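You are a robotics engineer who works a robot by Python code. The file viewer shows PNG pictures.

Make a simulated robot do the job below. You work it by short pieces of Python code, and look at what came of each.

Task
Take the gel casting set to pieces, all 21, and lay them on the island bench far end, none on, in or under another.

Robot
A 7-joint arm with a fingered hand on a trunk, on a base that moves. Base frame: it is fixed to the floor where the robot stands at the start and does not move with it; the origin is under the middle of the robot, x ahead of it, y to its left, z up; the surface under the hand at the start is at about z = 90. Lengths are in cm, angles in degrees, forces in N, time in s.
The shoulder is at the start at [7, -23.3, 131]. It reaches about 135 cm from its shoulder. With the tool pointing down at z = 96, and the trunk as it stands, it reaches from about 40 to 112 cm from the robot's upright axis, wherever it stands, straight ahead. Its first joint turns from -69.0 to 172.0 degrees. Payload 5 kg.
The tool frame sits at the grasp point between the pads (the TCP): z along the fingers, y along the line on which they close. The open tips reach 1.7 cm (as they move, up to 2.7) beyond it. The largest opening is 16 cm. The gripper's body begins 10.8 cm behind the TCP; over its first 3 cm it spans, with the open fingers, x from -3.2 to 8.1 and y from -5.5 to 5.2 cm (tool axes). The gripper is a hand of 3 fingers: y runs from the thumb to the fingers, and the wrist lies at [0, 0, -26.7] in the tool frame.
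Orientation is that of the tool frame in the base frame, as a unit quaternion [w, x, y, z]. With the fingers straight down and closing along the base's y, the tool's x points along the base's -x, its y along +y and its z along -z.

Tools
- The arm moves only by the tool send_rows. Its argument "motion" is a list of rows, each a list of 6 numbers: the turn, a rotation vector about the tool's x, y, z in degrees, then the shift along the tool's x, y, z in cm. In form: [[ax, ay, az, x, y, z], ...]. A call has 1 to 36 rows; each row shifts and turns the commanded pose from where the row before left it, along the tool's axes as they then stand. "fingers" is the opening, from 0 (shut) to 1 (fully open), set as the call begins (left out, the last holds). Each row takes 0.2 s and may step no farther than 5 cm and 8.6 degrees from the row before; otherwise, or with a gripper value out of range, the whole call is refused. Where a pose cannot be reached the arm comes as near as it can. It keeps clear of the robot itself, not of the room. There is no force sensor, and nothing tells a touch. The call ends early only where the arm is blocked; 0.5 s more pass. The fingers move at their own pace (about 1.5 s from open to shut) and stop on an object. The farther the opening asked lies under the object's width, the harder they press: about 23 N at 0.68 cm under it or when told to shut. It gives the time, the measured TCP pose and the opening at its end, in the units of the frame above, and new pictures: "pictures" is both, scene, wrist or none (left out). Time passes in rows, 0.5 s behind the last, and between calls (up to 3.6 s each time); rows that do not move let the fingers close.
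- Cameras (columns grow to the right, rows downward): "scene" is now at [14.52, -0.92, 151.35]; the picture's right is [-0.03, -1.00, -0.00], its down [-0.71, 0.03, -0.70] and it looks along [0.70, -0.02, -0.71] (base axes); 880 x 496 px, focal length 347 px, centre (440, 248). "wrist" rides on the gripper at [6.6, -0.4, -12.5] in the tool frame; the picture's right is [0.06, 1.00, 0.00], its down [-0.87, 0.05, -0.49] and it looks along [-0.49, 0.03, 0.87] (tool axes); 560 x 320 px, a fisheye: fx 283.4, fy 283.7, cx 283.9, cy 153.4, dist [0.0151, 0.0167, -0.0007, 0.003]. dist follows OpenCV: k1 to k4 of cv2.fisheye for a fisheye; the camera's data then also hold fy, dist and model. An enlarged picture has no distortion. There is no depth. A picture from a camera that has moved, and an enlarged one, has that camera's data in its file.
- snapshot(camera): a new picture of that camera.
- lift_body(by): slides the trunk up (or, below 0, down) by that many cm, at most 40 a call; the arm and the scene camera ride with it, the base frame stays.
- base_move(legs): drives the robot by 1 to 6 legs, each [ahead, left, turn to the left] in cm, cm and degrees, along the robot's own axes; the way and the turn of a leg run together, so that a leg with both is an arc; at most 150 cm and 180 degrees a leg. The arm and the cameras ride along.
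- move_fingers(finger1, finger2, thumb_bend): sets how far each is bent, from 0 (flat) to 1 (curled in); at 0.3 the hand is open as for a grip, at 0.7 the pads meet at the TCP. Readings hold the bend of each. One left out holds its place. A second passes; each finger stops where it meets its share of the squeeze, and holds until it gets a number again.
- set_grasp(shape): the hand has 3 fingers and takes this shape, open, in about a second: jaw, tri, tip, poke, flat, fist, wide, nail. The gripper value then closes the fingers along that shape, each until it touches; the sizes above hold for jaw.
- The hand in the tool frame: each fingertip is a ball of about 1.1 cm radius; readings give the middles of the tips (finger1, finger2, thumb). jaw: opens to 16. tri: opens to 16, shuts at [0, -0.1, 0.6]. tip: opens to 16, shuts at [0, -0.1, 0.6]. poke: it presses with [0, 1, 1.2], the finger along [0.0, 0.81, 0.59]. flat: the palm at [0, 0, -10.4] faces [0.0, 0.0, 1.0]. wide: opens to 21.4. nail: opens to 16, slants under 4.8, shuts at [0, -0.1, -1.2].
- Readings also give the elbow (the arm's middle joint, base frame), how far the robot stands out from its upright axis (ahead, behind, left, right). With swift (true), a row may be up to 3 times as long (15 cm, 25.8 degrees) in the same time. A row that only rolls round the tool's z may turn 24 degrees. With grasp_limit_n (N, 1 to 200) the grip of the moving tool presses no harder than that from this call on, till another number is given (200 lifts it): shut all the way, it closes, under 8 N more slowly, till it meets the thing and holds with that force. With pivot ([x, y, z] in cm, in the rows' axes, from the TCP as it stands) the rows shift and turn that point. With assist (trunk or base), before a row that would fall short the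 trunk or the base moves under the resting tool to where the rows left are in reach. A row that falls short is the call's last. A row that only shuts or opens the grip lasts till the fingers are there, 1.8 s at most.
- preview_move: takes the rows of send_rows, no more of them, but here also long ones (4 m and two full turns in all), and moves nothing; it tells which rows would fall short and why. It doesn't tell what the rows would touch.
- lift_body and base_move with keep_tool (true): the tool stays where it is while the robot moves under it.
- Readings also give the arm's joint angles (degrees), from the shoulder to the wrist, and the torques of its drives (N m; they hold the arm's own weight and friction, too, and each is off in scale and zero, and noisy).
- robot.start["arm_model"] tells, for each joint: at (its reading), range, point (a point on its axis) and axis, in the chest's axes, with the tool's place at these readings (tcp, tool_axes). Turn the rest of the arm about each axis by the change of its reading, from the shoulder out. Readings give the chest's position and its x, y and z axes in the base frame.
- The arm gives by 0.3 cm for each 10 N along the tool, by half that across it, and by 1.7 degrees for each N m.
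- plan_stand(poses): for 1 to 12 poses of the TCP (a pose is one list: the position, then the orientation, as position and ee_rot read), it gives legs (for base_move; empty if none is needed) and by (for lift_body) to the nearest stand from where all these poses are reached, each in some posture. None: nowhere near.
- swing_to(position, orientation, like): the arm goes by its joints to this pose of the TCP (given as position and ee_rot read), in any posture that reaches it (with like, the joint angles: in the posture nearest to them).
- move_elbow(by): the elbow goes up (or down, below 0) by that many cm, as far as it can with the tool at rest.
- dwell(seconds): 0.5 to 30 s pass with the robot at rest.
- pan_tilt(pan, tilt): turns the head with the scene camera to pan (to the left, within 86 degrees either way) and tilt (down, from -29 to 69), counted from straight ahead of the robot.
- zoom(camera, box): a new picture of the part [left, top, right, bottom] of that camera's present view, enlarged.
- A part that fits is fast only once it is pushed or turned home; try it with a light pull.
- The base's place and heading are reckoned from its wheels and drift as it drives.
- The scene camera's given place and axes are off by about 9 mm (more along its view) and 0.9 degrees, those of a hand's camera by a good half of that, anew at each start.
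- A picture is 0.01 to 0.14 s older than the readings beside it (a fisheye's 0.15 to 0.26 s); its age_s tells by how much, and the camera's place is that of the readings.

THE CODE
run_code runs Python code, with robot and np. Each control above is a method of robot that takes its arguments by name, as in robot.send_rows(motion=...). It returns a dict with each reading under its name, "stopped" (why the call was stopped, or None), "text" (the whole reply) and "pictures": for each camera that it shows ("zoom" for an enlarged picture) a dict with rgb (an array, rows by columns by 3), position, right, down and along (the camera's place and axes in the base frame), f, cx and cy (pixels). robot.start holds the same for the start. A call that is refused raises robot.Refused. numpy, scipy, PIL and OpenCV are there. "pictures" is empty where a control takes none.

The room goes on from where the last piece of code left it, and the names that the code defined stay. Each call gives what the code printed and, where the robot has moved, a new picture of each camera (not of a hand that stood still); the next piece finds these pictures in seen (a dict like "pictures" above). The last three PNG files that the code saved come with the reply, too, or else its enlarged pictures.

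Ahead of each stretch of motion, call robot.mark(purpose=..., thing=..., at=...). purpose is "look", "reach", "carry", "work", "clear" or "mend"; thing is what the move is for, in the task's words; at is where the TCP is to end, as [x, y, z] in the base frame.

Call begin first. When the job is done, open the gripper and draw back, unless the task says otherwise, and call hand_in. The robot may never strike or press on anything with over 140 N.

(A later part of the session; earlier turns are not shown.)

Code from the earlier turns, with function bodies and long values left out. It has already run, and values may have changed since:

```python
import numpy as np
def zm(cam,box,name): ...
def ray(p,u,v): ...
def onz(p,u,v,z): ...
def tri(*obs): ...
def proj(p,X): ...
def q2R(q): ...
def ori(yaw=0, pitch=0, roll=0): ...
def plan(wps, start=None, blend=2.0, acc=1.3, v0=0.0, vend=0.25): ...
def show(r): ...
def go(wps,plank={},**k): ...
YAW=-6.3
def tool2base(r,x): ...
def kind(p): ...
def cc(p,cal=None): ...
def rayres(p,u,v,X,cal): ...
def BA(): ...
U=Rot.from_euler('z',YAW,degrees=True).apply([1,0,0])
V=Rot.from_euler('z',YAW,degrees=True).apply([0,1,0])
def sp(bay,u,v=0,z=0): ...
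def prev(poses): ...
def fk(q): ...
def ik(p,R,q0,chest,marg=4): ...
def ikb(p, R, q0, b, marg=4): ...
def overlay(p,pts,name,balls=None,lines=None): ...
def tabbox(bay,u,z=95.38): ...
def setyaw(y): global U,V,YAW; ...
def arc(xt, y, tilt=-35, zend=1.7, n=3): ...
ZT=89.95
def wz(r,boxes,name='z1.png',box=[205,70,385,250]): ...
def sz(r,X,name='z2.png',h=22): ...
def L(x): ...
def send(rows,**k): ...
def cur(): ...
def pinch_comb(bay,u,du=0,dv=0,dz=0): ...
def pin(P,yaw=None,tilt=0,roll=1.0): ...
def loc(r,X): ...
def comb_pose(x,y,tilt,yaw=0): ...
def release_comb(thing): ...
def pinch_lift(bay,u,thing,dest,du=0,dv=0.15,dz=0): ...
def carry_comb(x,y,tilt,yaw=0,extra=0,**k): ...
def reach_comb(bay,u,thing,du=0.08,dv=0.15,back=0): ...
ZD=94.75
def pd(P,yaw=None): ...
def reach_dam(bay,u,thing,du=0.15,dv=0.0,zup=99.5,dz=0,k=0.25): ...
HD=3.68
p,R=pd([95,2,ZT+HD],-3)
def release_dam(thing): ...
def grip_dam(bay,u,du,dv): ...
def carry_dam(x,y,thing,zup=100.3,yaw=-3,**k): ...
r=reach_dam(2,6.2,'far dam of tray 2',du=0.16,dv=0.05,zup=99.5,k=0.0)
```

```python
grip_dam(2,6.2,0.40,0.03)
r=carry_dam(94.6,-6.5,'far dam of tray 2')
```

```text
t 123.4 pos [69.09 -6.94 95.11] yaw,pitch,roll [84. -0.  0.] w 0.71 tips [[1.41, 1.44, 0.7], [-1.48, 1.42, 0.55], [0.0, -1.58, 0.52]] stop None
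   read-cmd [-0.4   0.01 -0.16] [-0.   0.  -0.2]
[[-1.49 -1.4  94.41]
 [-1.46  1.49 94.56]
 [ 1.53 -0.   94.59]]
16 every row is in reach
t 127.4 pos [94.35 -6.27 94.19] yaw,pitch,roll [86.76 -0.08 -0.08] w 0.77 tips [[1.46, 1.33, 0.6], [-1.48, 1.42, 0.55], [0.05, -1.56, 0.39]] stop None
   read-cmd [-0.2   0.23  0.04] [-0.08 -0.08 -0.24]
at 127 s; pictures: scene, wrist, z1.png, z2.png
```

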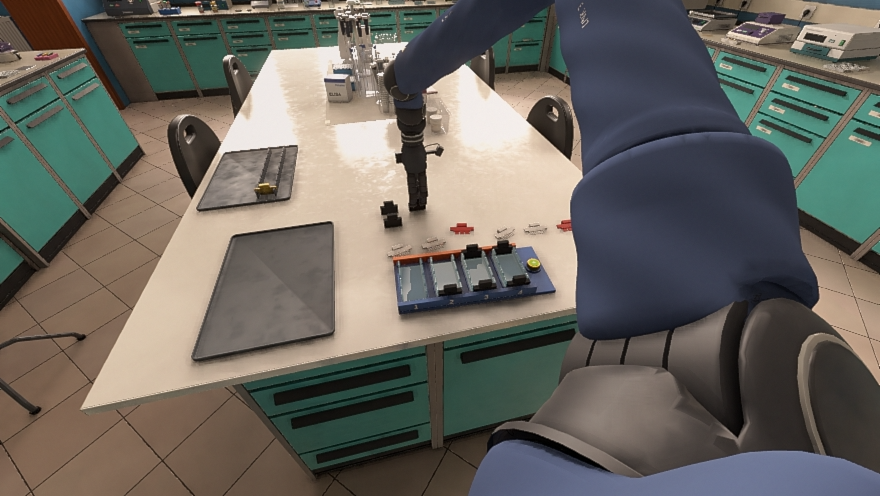

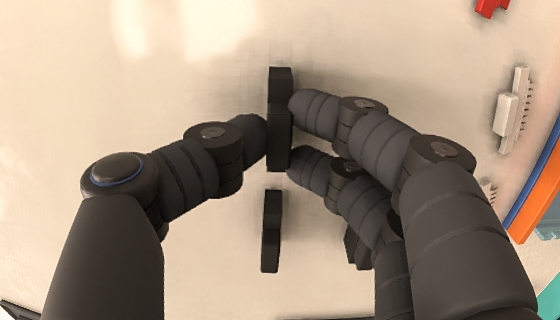

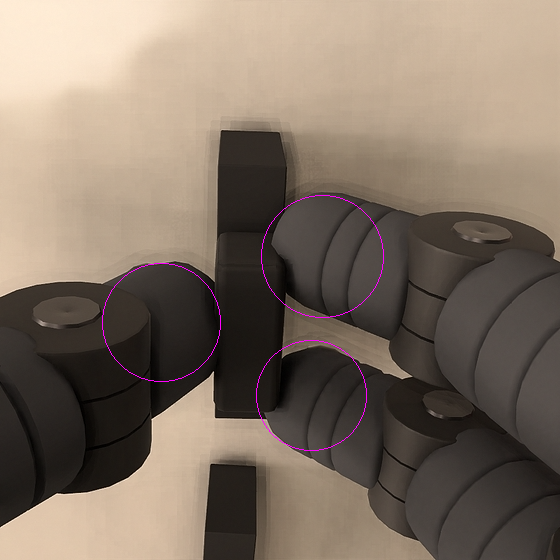

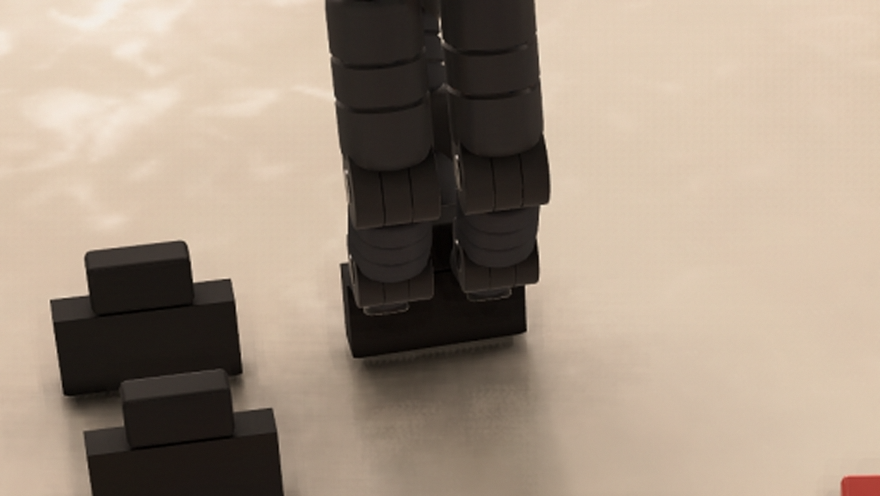

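```python
r=send([[0,0,0,0,0,0.12]]);HD=3.57
release_dam('far dam of tray 2')
r=reach_dam(2,-6.2,'near dam of tray 2',du=0.33,dv=0.03,zup=99.5,k=0.0)
```

```text
t 127.9 pos [94.31 -6.41 94.17] yaw,pitch,roll [86.76 -0.08 -0.08] w 0.77 tips [[1.46, 1.33, 0.6], [-1.48, 1.42, 0.55], [0.05, -1.56, 0.39]] stop None
   read-cmd [-0.24  0.09  0.14] [-0.08 -0.08 -0.24]
t 129.1 pos [94.31 -6.41 94.17] yaw,pitch,roll [86.76 -0.08 -0.08] w 2.41 tips [[1.43, 2.31, 0.68], [-1.47, 2.34, 0.56], [0.08, -2.39, 0.53]] stop None
   read-cmd [-0.24  0.09  0.14] [-0.08 -0.08 -0.24]
16 every row is in reach
t 132.9 pos [56.89 -5.56 95.3 ] yaw,pitch,roll [84.57  0.08 -0.08] w 2.44 tips [[1.43, 2.31, 0.68], [-1.47, 2.34, 0.56], [0.08, -2.39, 0.53]] stop None
   read-cmd [-0.19  0.13  0.03] [ 0.08 -0.08  0.37]
[[-2.22 -1.3  94.61]
 [-2.27  1.6  94.74]
 [ 2.47  0.08 94.77]]
at 133 s; pictures: scene, wrist, z1.png, z2.png
```

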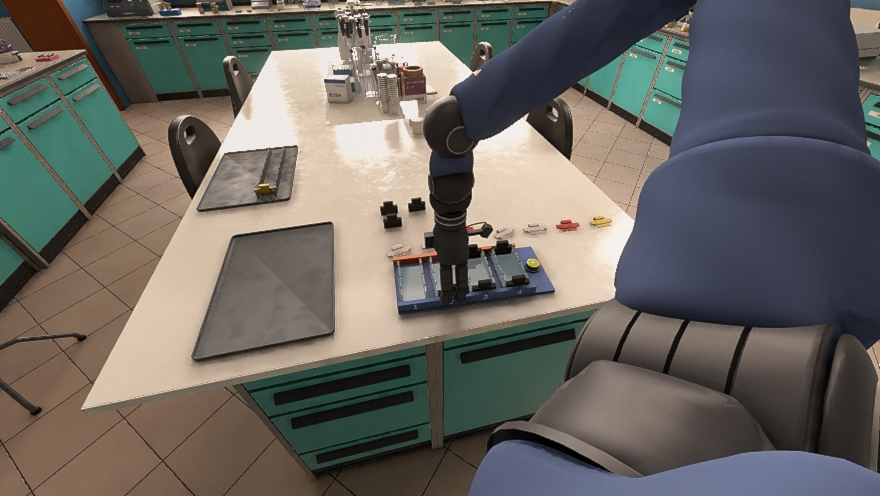

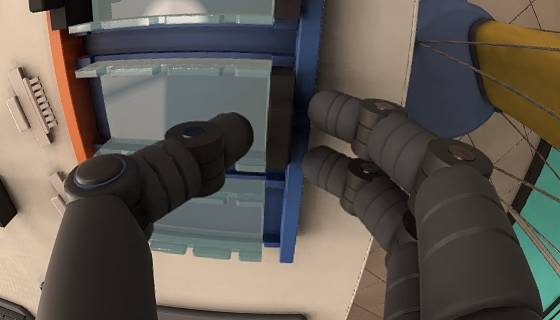

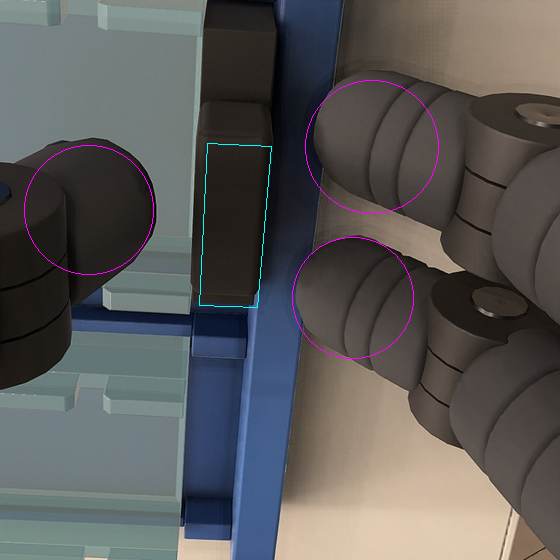

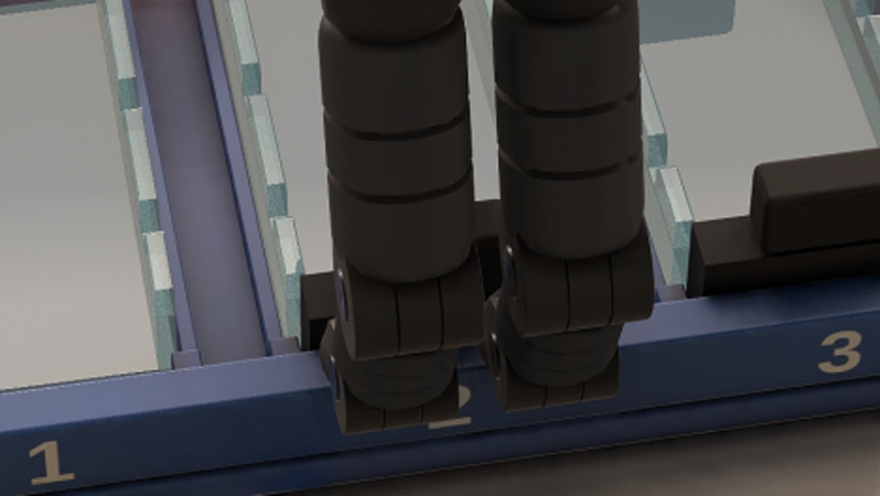

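```python
grip_dam(2,-6.2,0.38,-0.08)
r=carry_dam(88.3,-6.5,'near dam of tray 2')
```

```text
t 134.0 pos [56.97 -5.71 95.34] yaw,pitch,roll [84.57  0.08 -0.08] w 0.73 tips [[1.52, 1.43, 0.68], [-1.5, 1.36, 0.68], [0.04, -1.74, 0.5]] stop None
   read-cmd [-0.15  0.1   0.07] [ 0.08 -0.08  0.37]
[[-1.25 -1.53 94.66]
 [-1.2   1.49 94.66]
 [ 1.91 -0.03 94.84]]
17 every row is in reach
t 137.8 pos [88.1  -6.65 94.06] yaw,pitch,roll [86.84 -0.16 -0.17] w 0.82 tips [[1.55, 1.28, 0.55], [-1.52, 1.46, 0.62], [-0.03, -1.58, 0.42]] stop None
   read-cmd [-0.15 -0.15  0.02] [-0.17 -0.16 -0.16]
at 138 s; pictures: scene, wrist, z1.png, z2.png
```

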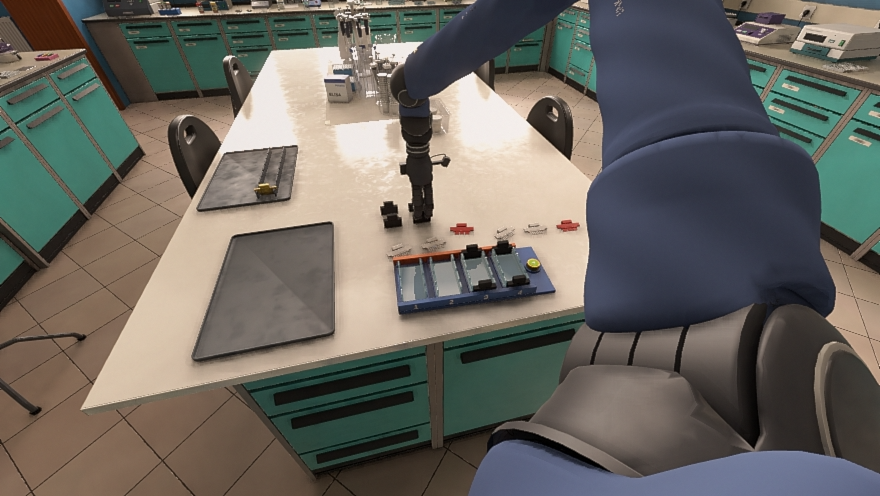

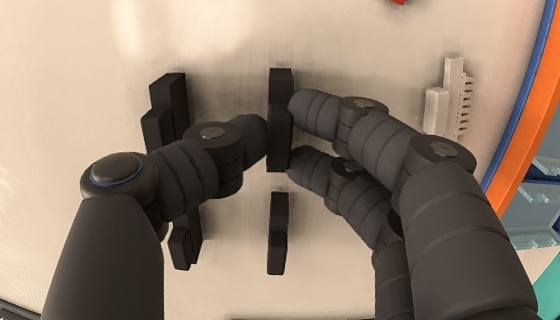

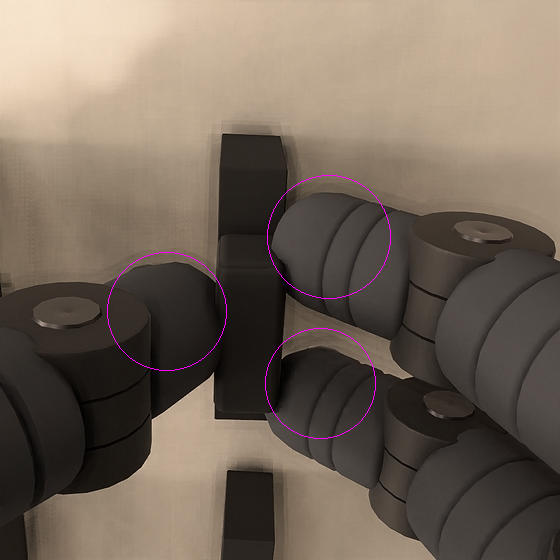

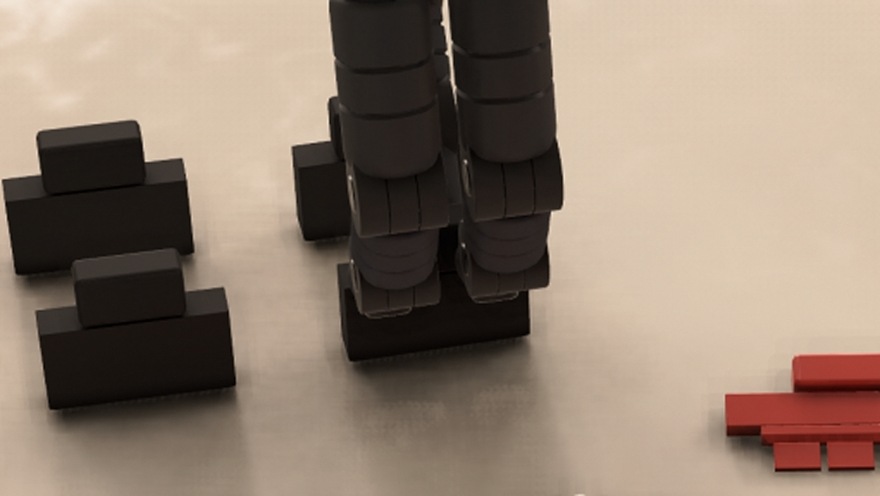

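```python
release_dam('near dam of tray 2')
r=reach_dam(3,6.2,'far dam of tray 3',du=0.28,dv=0.12,zup=99.5,k=0.0)
```

```text
t 139.0 pos [88.13 -6.45 94.06] yaw,pitch,roll [86.84 -0.16 -0.17] w 2.56 tips [[1.47, 2.3, 0.67], [-1.48, 2.21, 0.6], [0.05, -2.35, 0.37]] stop None
   read-cmd [-0.12  0.05  0.02] [-0.17 -0.16 -0.16]
13 every row is in reach
t 141.9 pos [ 68.44 -14.85  95.35] yaw,pitch,roll [84.32 -0.15 -0.17] w 2.57 tips [[1.47, 2.3, 0.67], [-1.48, 2.21, 0.6], [0.05, -2.35, 0.37]] stop None
   read-cmd [-0.12  0.04  0.08] [-0.17 -0.15  0.12]
[[-2.19 -1.33 94.68]
 [-2.1   1.62 94.74]
 [ 2.46  0.1  94.99]]
at 142 s; pictures: scene, wrist, z1.png, z2.png
```

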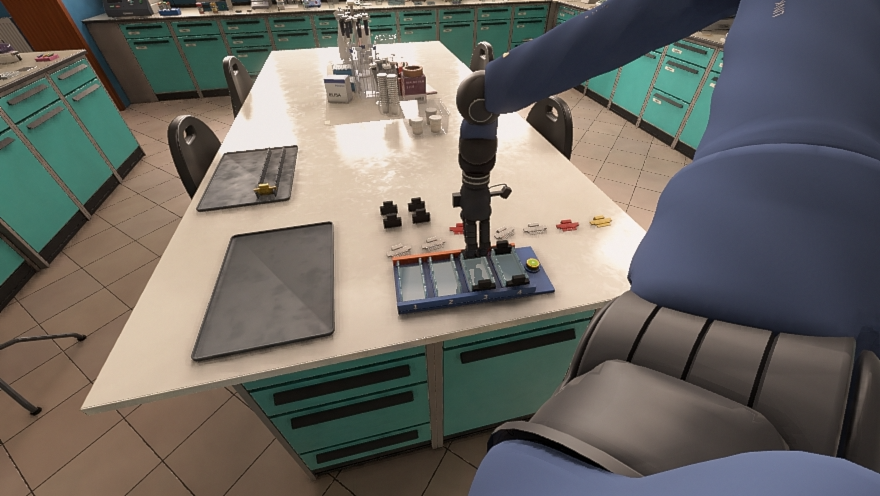

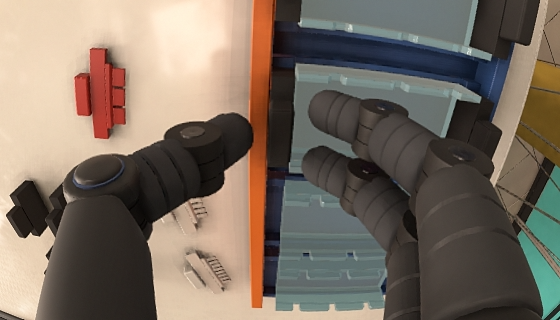

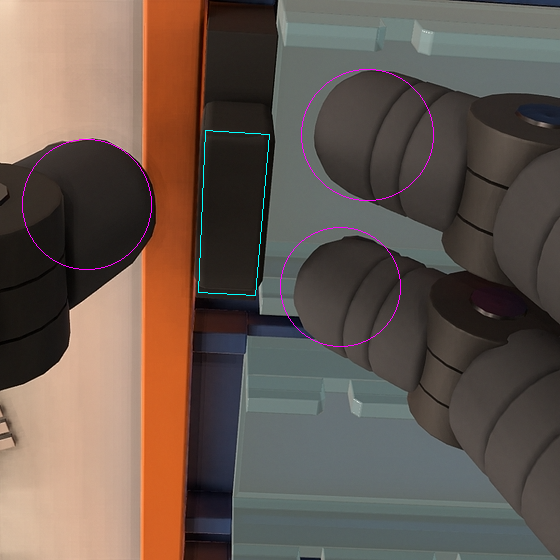

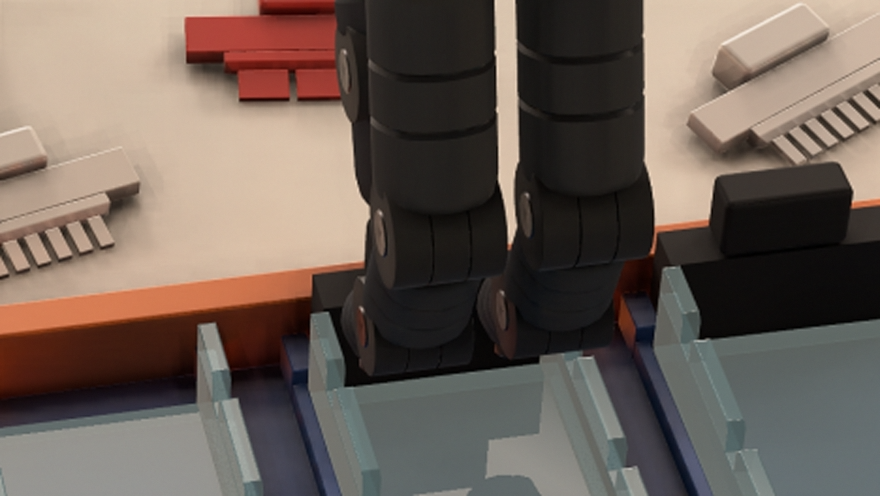

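```python
grip_dam(3,6.2,0.28,-0.02)
r=carry_dam(94.4,-15,'far dam of tray 3')
```

```text
t 143.1 pos [ 68.4  -15.09  95.43] yaw,pitch,roll [84.32 -0.15 -0.17] w 0.83 tips [[1.58, 1.31, 0.67], [-1.5, 1.36, 0.65], [0.01, -1.71, 0.44]] stop None
   read-cmd [-0.15 -0.06  0.16] [-0.17 -0.15  0.12]
[[-1.21 -1.68 94.76]
 [-1.27  1.4  94.77]
 [ 1.8  -0.1  95.  ]]
16 every row is in reach
t 146.7 pos [ 94.29 -15.04  94.22] yaw,pitch,roll [87.08  0.   -0.16] w 0.82 tips [[1.54, 1.37, 0.61], [-1.48, 1.28, 0.64], [0.02, -1.56, 0.39]] stop None
   read-cmd [-0.06 -0.04  0.18] [-0.   -0.16  0.08]
at 147 s; pictures: scene, wrist, z1.png, z2.png
```

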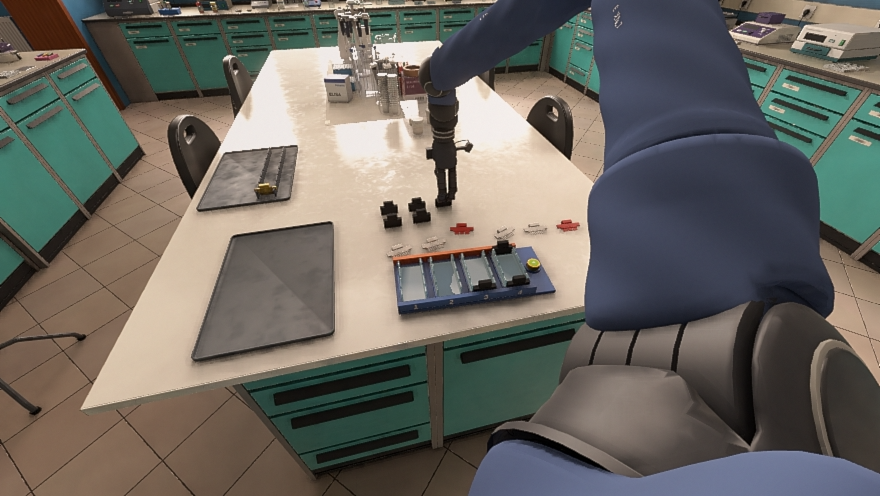

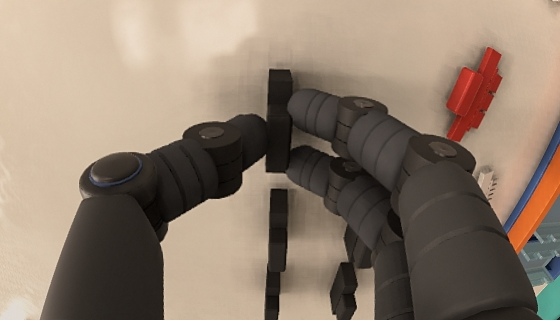

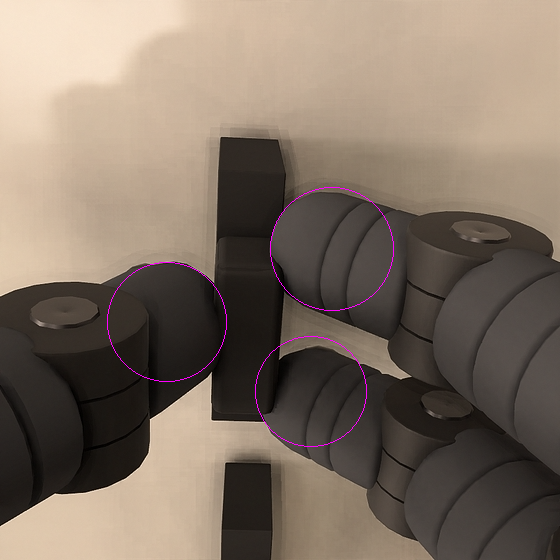

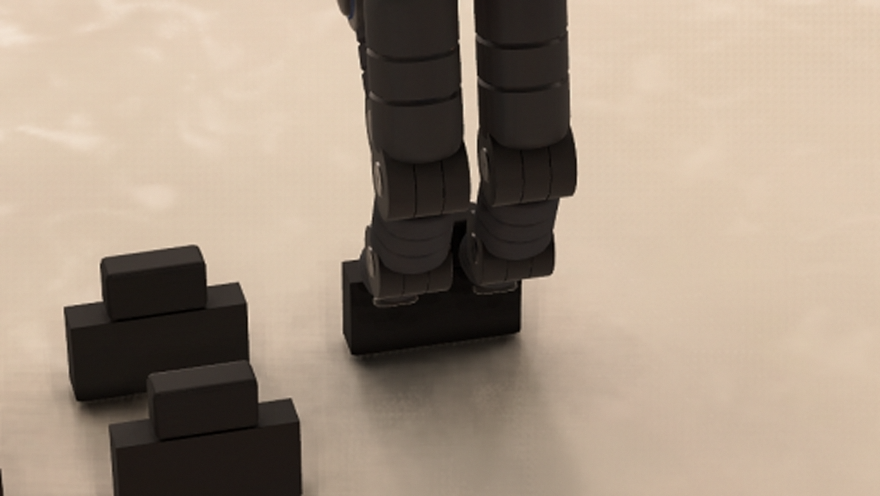

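```python
release_dam('far dam of tray 3')
r=reach_dam(3,-6.2,'near dam of tray 3',du=0.33,dv=0.0,zup=99.5,k=0.0)
```

```text
t 147.8 pos [ 94.1  -15.21  94.16] yaw,pitch,roll [87.08  0.   -0.16] w 2.45 tips [[1.48, 2.32, 0.67], [-1.49, 2.23, 0.63], [-0.06, -2.47, 0.44]] stop None
   read-cmd [-0.25 -0.21  0.12] [-0.   -0.16  0.08]
17 every row is in reach
t 152.3 pos [ 56.02 -13.6   95.04] yaw,pitch,roll [84.41  0.08 -0.08] w 2.48 tips [[1.48, 2.32, 0.67], [-1.54, 2.31, 0.61], [-0.06, -2.47, 0.44]] stop None
   read-cmd [-0.24  0.16 -0.23] [ 0.08 -0.08  0.21]
[[-2.29 -1.35 94.36]
 [-2.29  1.67 94.43]
 [ 2.49  0.21 94.6 ]]
at 152 s; pictures: scene, wrist, z1.png, z2.png
```

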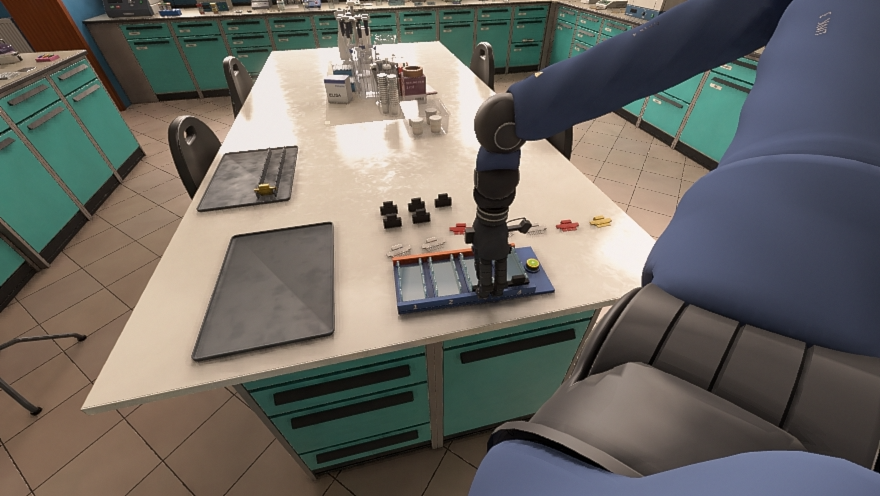

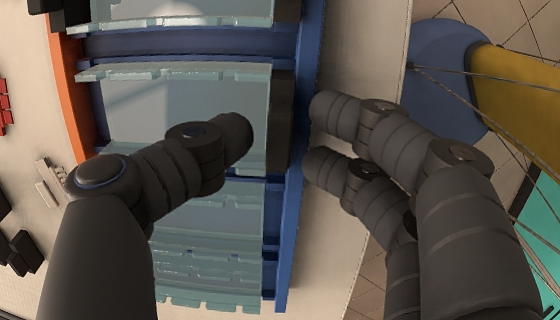

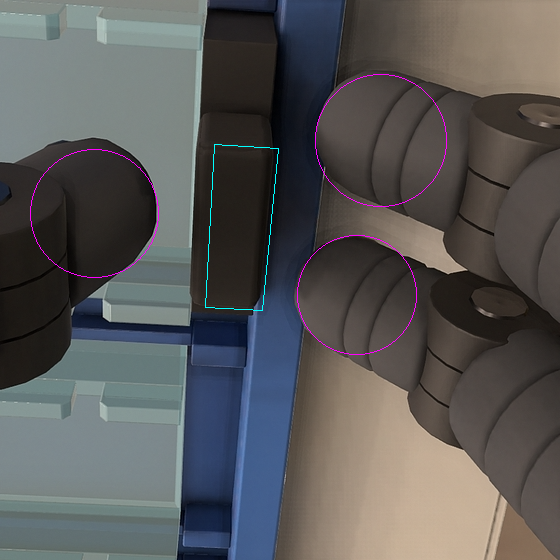

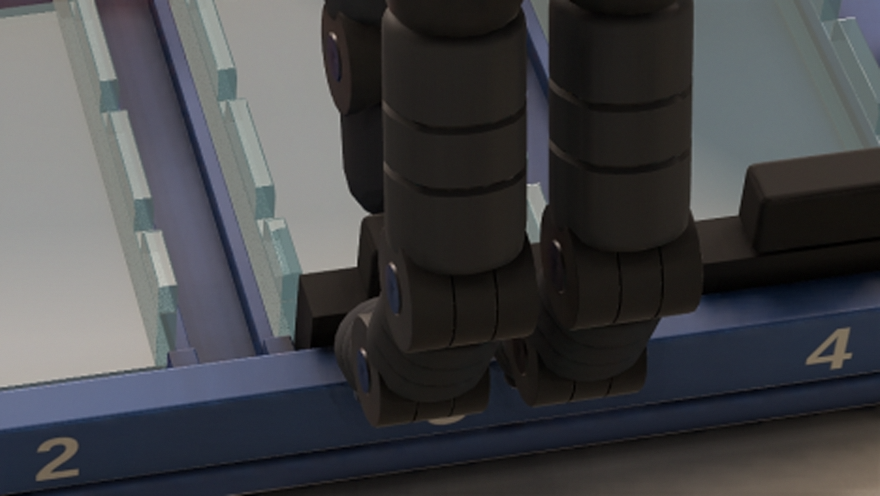

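```python
def grip_dam(bay,u,du,dv,dz=0):
    p,R=pd(sp(bay,u+du,dv,z=ZD+dz))
    r=send(plan([(p,R,0.6)])+[[0]*6]*2,fingers=0.0,grasp_limit_n=20);print(loc(r,sp(bay,u)))
    assert 0.5<r['width']<1.35
    return r
grip_dam(3,-6.2,0.38,0.0,0.08)
r=carry_dam(88.3,-15,'near dam of tray 3')
```

```text
t 153.9 pos [ 56.23 -13.77  95.33] yaw,pitch,roll [84.41  0.08 -0.08] w 0.86 tips [[1.48, 1.44, 0.62], [-1.48, 1.36, 0.55], [0.0, -1.47, 0.39]] stop None
   read-cmd [-0.08 -0.   -0.02] [ 0.08 -0.08  0.21]
[[-1.18 -1.5  94.71]
 [-1.11  1.46 94.78]
 [ 1.72 -0.01 94.94]]
18 every row is in reach
t 157.9 pos [ 88.08 -15.02  94.17] yaw,pitch,roll [86.92  0.17 -0.16] w 0.87 tips [[1.48, 1.44, 0.62], [-1.48, 1.36, 0.55], [0.0, -1.47, 0.39]] stop None
   read-cmd [-0.17 -0.02  0.13] [ 0.16 -0.17 -0.08]
at 158 s; pictures: scene, wrist, z1.png, z2.png
```

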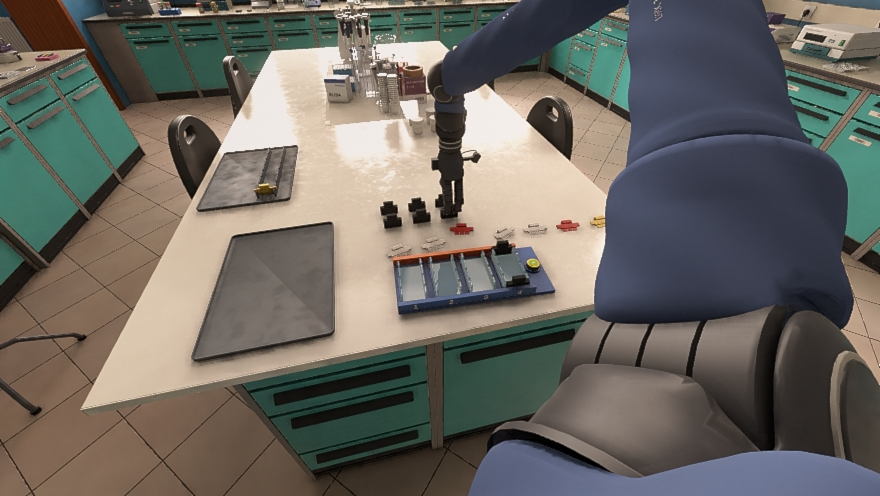

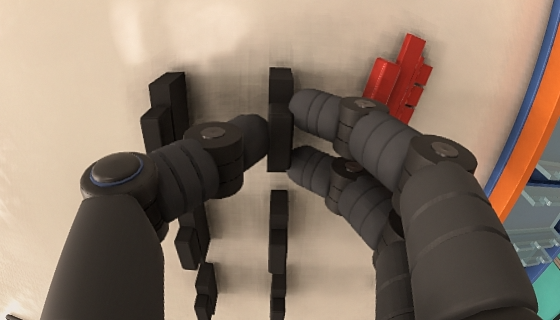

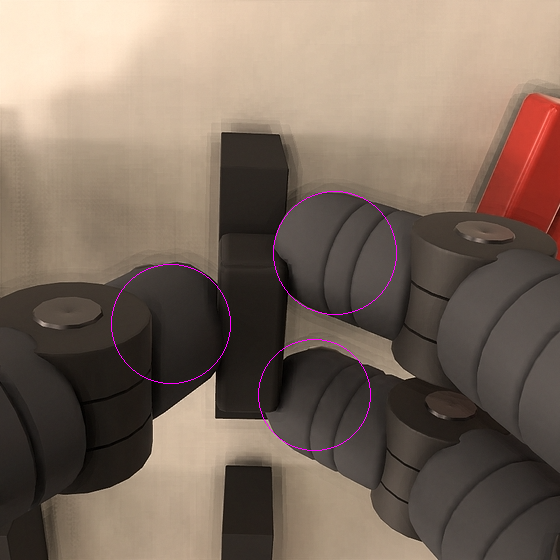

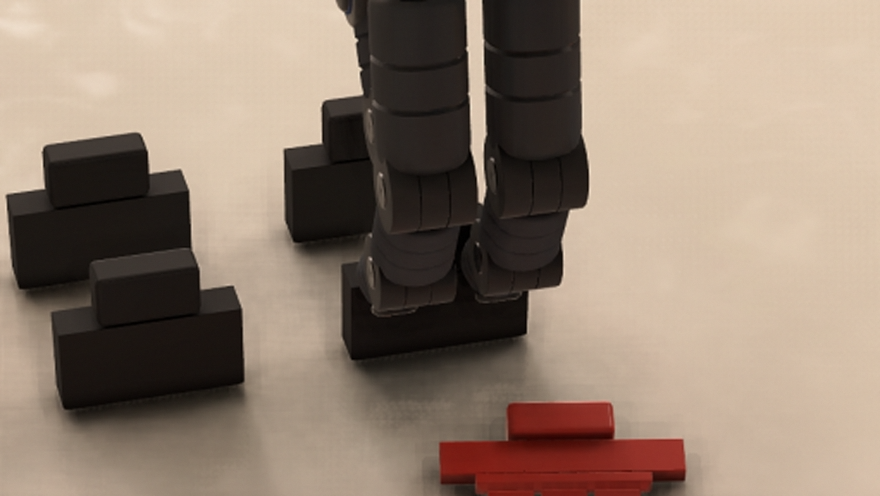

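```python
release_dam('near dam of tray 3')
r=reach_dam(4,6.2,'far dam of tray 4',du=0.32,dv=0.05,zup=99.5,k=0.0)
```

```text
t 159.1 pos [ 88.14 -15.08  94.2 ] yaw,pitch,roll [86.92  0.17 -0.16] w 2.44 tips [[1.49, 2.32, 0.61], [-1.51, 2.26, 0.56], [0.04, -2.42, 0.51]] stop None
   read-cmd [-0.11 -0.08  0.16] [ 0.16 -0.17 -0.08]
13 every row is in reach
t 162.3 pos [ 67.6  -22.99  95.21] yaw,pitch,roll [84.25 -0.    0.  ] w 2.51 tips [[1.49, 2.32, 0.61], [-1.53, 2.33, 0.56], [0.04, -2.42, 0.51]] stop None
   read-cmd [-0.18  0.01 -0.06] [-0.    0.    0.05]
[[-2.22 -1.45 94.6 ]
 [-2.24  1.57 94.65]
 [ 2.51  0.01 94.7 ]]
at 162 s; pictures: scene, wrist, z1.png, z2.png
```

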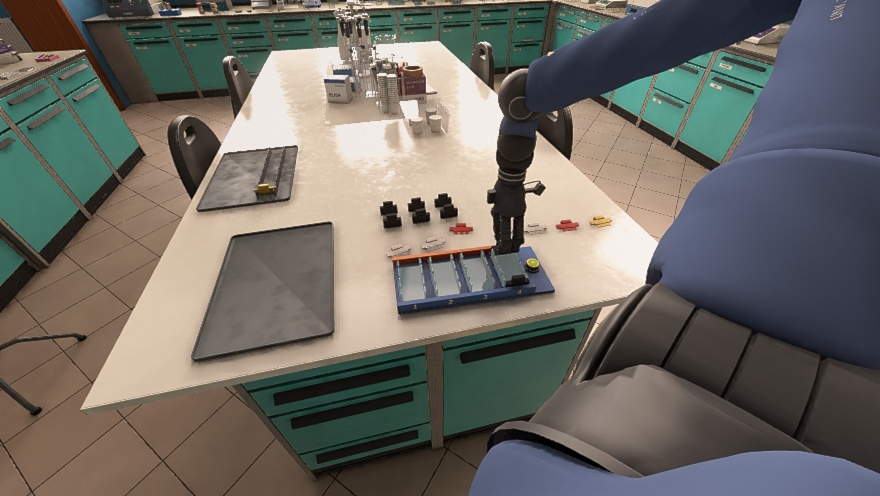

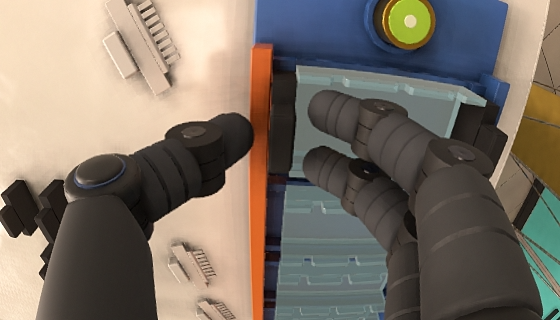

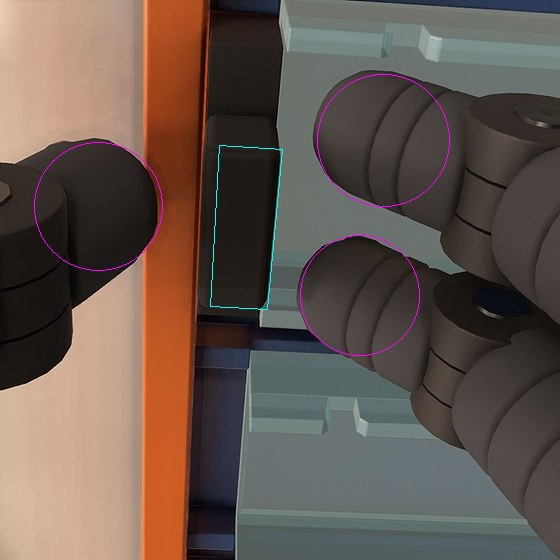

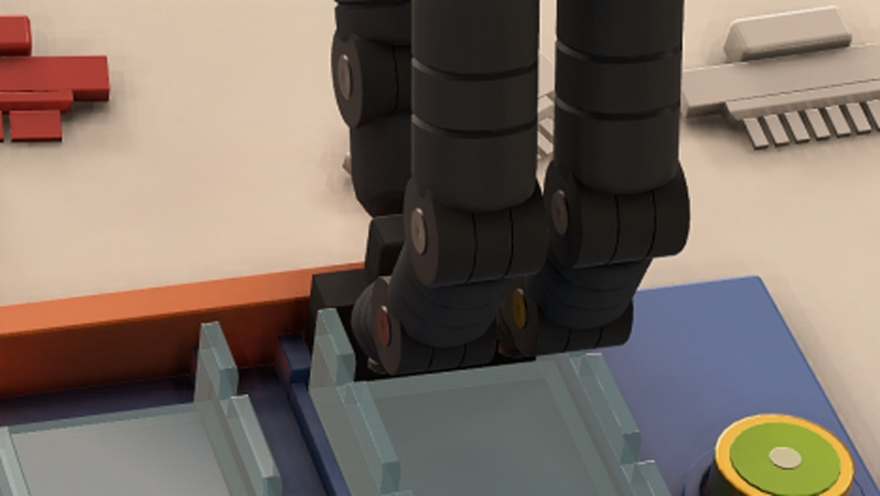

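```python
grip_dam(4,6.2,0.28,0.05)
r=carry_dam(94.2,-23.5,'far dam of tray 4')
```

```text
t 163.8 pos [ 67.67 -22.76  95.32] yaw,pitch,roll [84.25 -0.    0.  ] w 0.87 tips [[1.57, 1.39, 0.67], [-1.51, 1.36, 0.51], [0.05, -1.48, 0.44]] stop None
   read-cmd [-0.07  0.24  0.05] [-0.    0.    0.05]
[[-1.25 -1.29 94.65]
 [-1.22  1.79 94.81]
 [ 1.62  0.23 94.88]]
16 every row is in reach
t 167.2 pos [ 94.06 -23.41  94.18] yaw,pitch,roll [86.68  0.17 -0.16] w 0.82 tips [[1.54, 1.31, 0.59], [-1.51, 1.36, 0.51], [0.05, -1.48, 0.44]] stop None
   read-cmd [-0.09  0.09  0.14] [ 0.16 -0.17 -0.32]
at 167 s; pictures: scene, wrist, z1.png, z2.png
```

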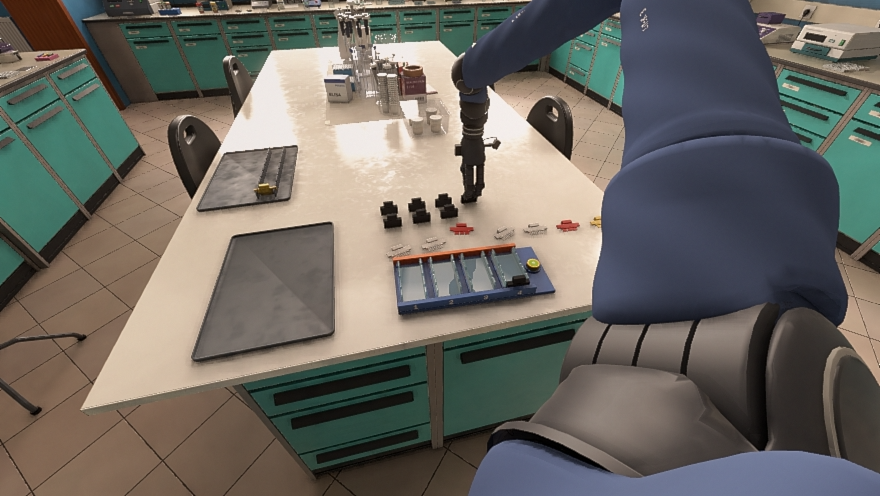

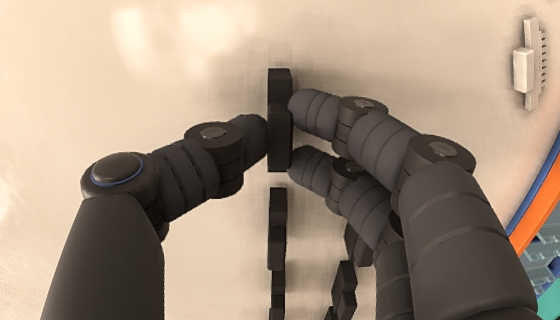

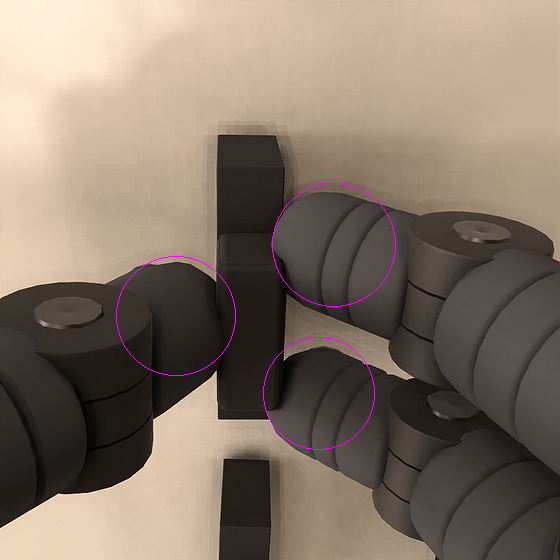

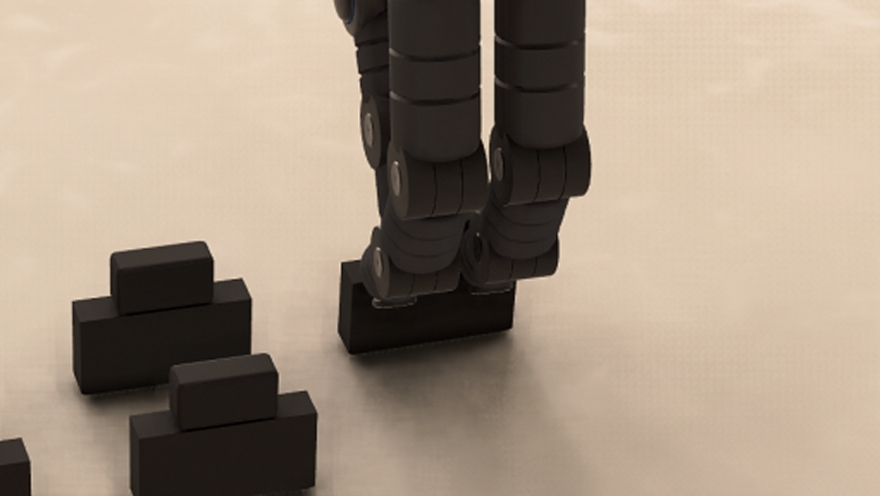

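```python
release_dam('far dam of tray 4')
r=reach_dam(4,-6.2,'near dam of tray 4',du=0.36,dv=0.05,zup=99.5,k=0.0)
```

```text
t 168.4 pos [ 94.14 -23.37  93.82] yaw,pitch,roll [86.68  0.17 -0.16] w 2.47 tips [[1.57, 2.34, 0.67], [-1.53, 2.3, 0.67], [-0.11, -2.36, 0.49]] stop None
   read-cmd [-0.01  0.13 -0.22] [ 0.16 -0.17 -0.32]
17 every row is in reach
t 172.2 pos [ 55.33 -21.63  95.19] yaw,pitch,roll [84.16 -0.08 -0.09] w 2.5 tips [[1.57, 2.34, 0.67], [-1.53, 2.3, 0.67], [-0.11, -2.36, 0.49]] stop None
   read-cmd [-0.15  0.12 -0.08] [-0.09 -0.08 -0.04]
[[-2.19 -1.41 94.52]
 [-2.15  1.69 94.51]
 [ 2.51  0.27 94.7 ]]
at 172 s; pictures: scene, wrist, z1.png, z2.png
```

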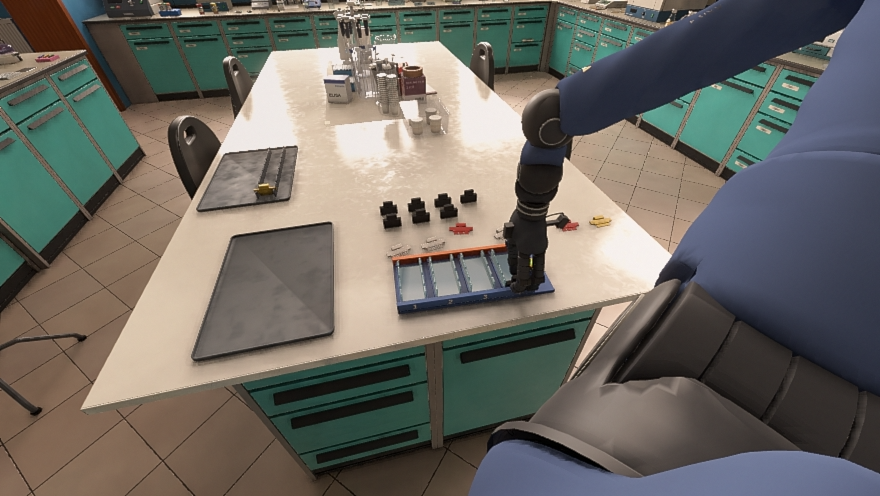

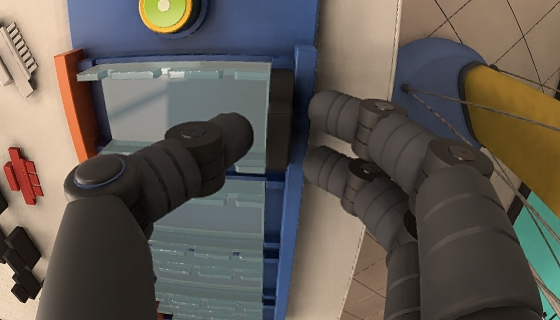

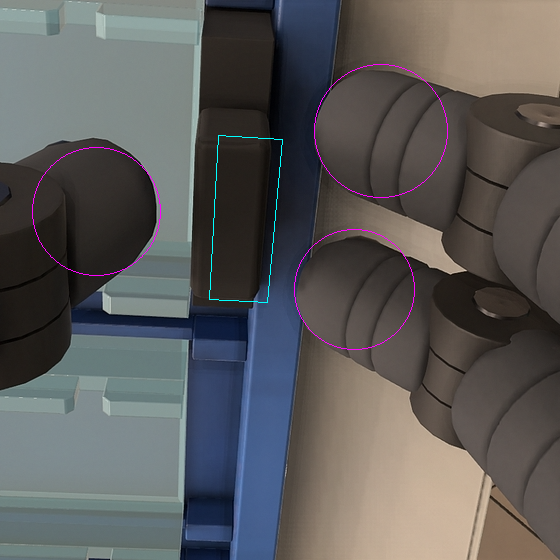

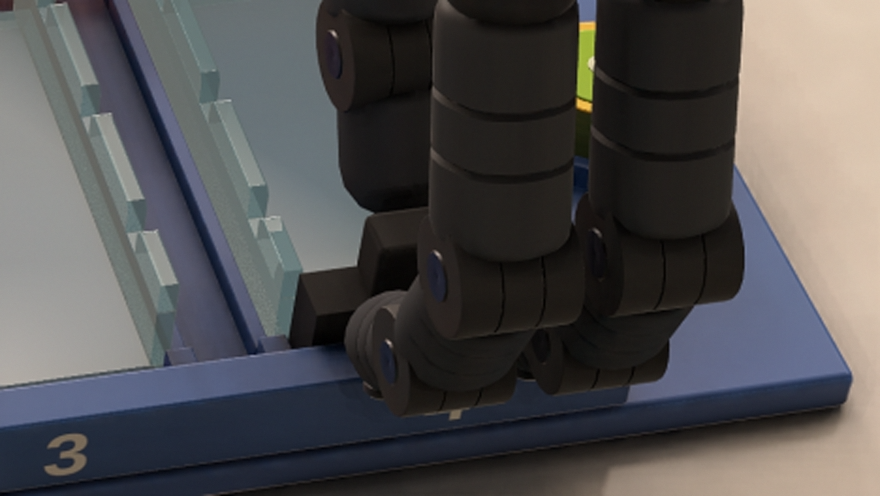

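```python
WL=zm('wrist',[115,0,225,110],'z3.png')
grip_dam(4,-6.2,0.42,0.02,0.03)
r=carry_dam(88.1,-23.5,'near dam of tray 4')
S3=zm('scene',[385,215,565,320],'z2.png')
```

```text
t 173.7 pos [ 55.41 -21.74  95.23] yaw,pitch,roll [84.16 -0.08 -0.09] w 0.89 tips [[1.56, 1.45, 0.63], [-1.56, 1.44, 0.63], [0.02, -1.53, 0.39]] stop None
   read-cmd [-0.13  0.05 -0.07] [-0.09 -0.08 -0.04]
[[-1.21 -1.5  94.6 ]
 [-1.2   1.62 94.6 ]
 [ 1.77  0.04 94.84]]
18 every row is in reach
t 177.9 pos [ 88.07 -23.5   94.23] yaw,pitch,roll [86.76  0.01 -0.32] w 0.97 tips [[1.56, 1.45, 0.63], [-1.56, 1.44, 0.63], [0.02, -1.53, 0.39]] stop None
   read-cmd [ 0.02 -0.    0.19] [-0.01 -0.32 -0.24]
at 178 s; pictures: scene, wrist, z3.png, z1.png, z2.png
```

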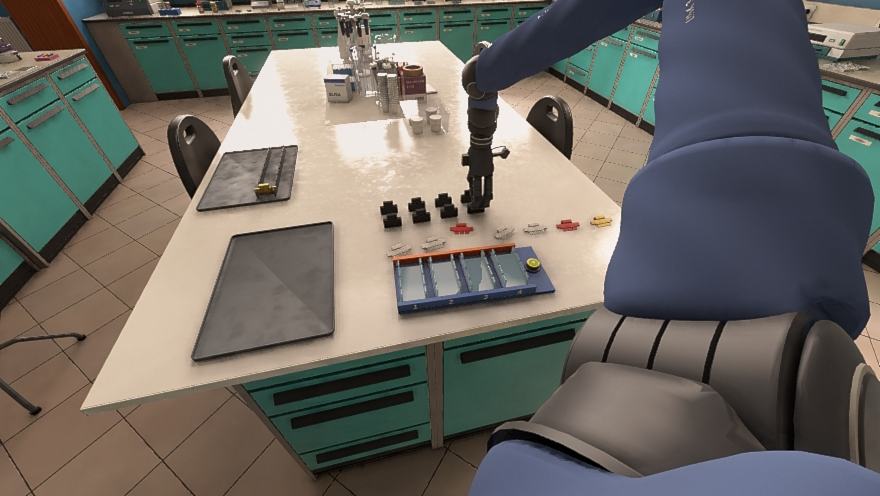

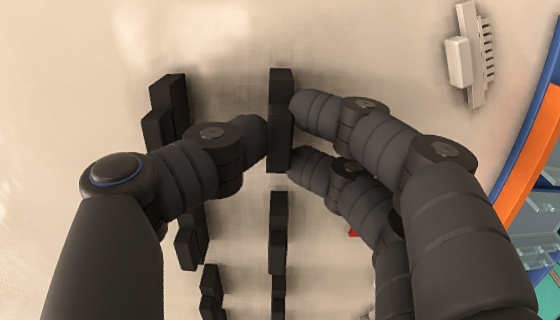

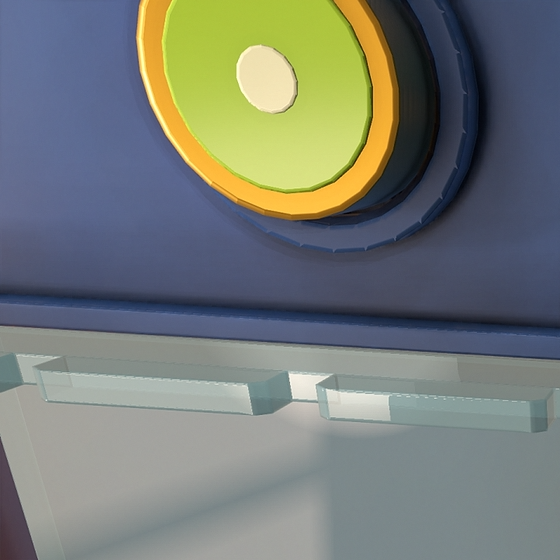

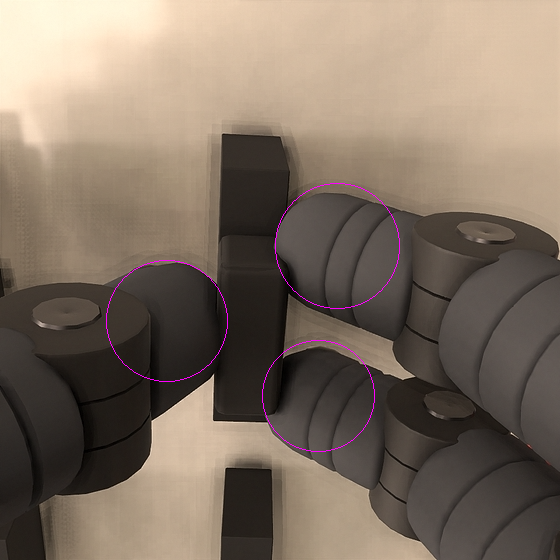

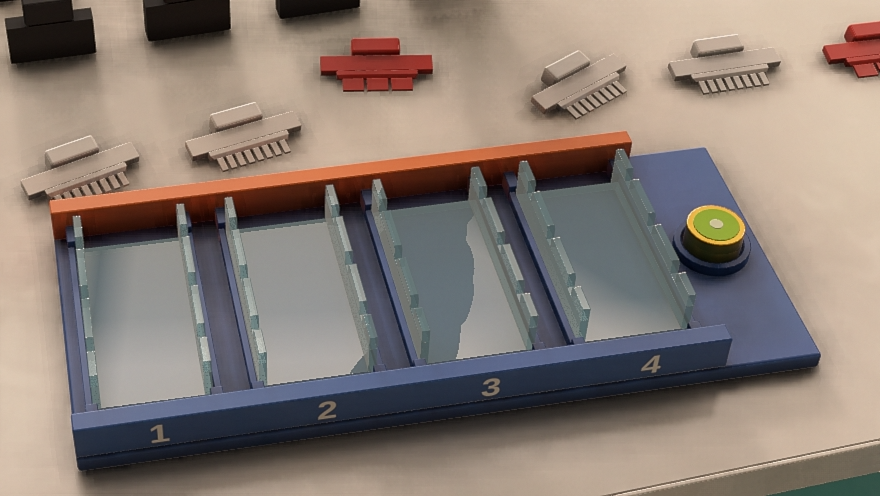

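```python
c=cc(WL)
for uv in ((267,79),(397,115),(137,35),(300,219)):
    d=onz(c,*uv,92.92)-sp(4,0);print(uv,d@U,d@V)
d=onz(c,335,251,91.4)-sp(4,0);print('ring',d@U,d@V)
release_dam('near dam of tray 4')
PL=sp(4,0.2,-6.32,z=92.6)
def pl(P,yaw=None):
    R=ori((YAW if yaw is None else yaw)+90);return np.array(P)-R.apply([0,0.2,0.57]),R
p0,Rc=cur();p,R=pl(PL)
robot.mark(purpose='reach',thing='bubble level',at=L(p))
rows=plan([(np.array([p0[0],p0[1],99.5]),Rc,3.0,2.0),(p+[0,0,5.5],R,4.3,2.5),(p+[0,0,1.5],R,2.0,0),(p+[0,0,0.9],R,0.8)])
send(rows[:4]);r=send(rows[4:],fingers=4.5/16,pictures='both') if False else None
```

```text
(267, 79) 0.2455422369152456 -6.200813551942115
(397, 115) -1.2332167037326909 -5.926680389373257
(137, 35) 1.6606767153293707 -6.545689394918372
(300, 219) 0.10253989334011682 -4.71654125745564
ring 0.2927915698877578 -4.1926173598364
t 179.1 pos [ 88.07 -23.5   94.23] yaw,pitch,roll [86.76  0.01 -0.32] w 2.54 tips [[1.51, 2.32, 0.6], [-1.49, 2.15, 0.58], [0.08, -2.36, 0.4]] stop None
   read-cmd [ 0.02 -0.    0.19] [-0.01 -0.32 -0.24]
t 181.0 pos [ 83.44 -24.68  99.55] yaw,pitch,roll [86.27  0.08 -0.08] w 2.58 tips [[1.51, 2.32, 0.6], [-1.51, 2.33, 0.58], [0.08, -2.36, 0.4]] stop None
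   read-cmd [-0.12 -0.31  0.19] [ 0.08 -0.08 -0.26]
at 181 s; pictures: scene, wrist
```

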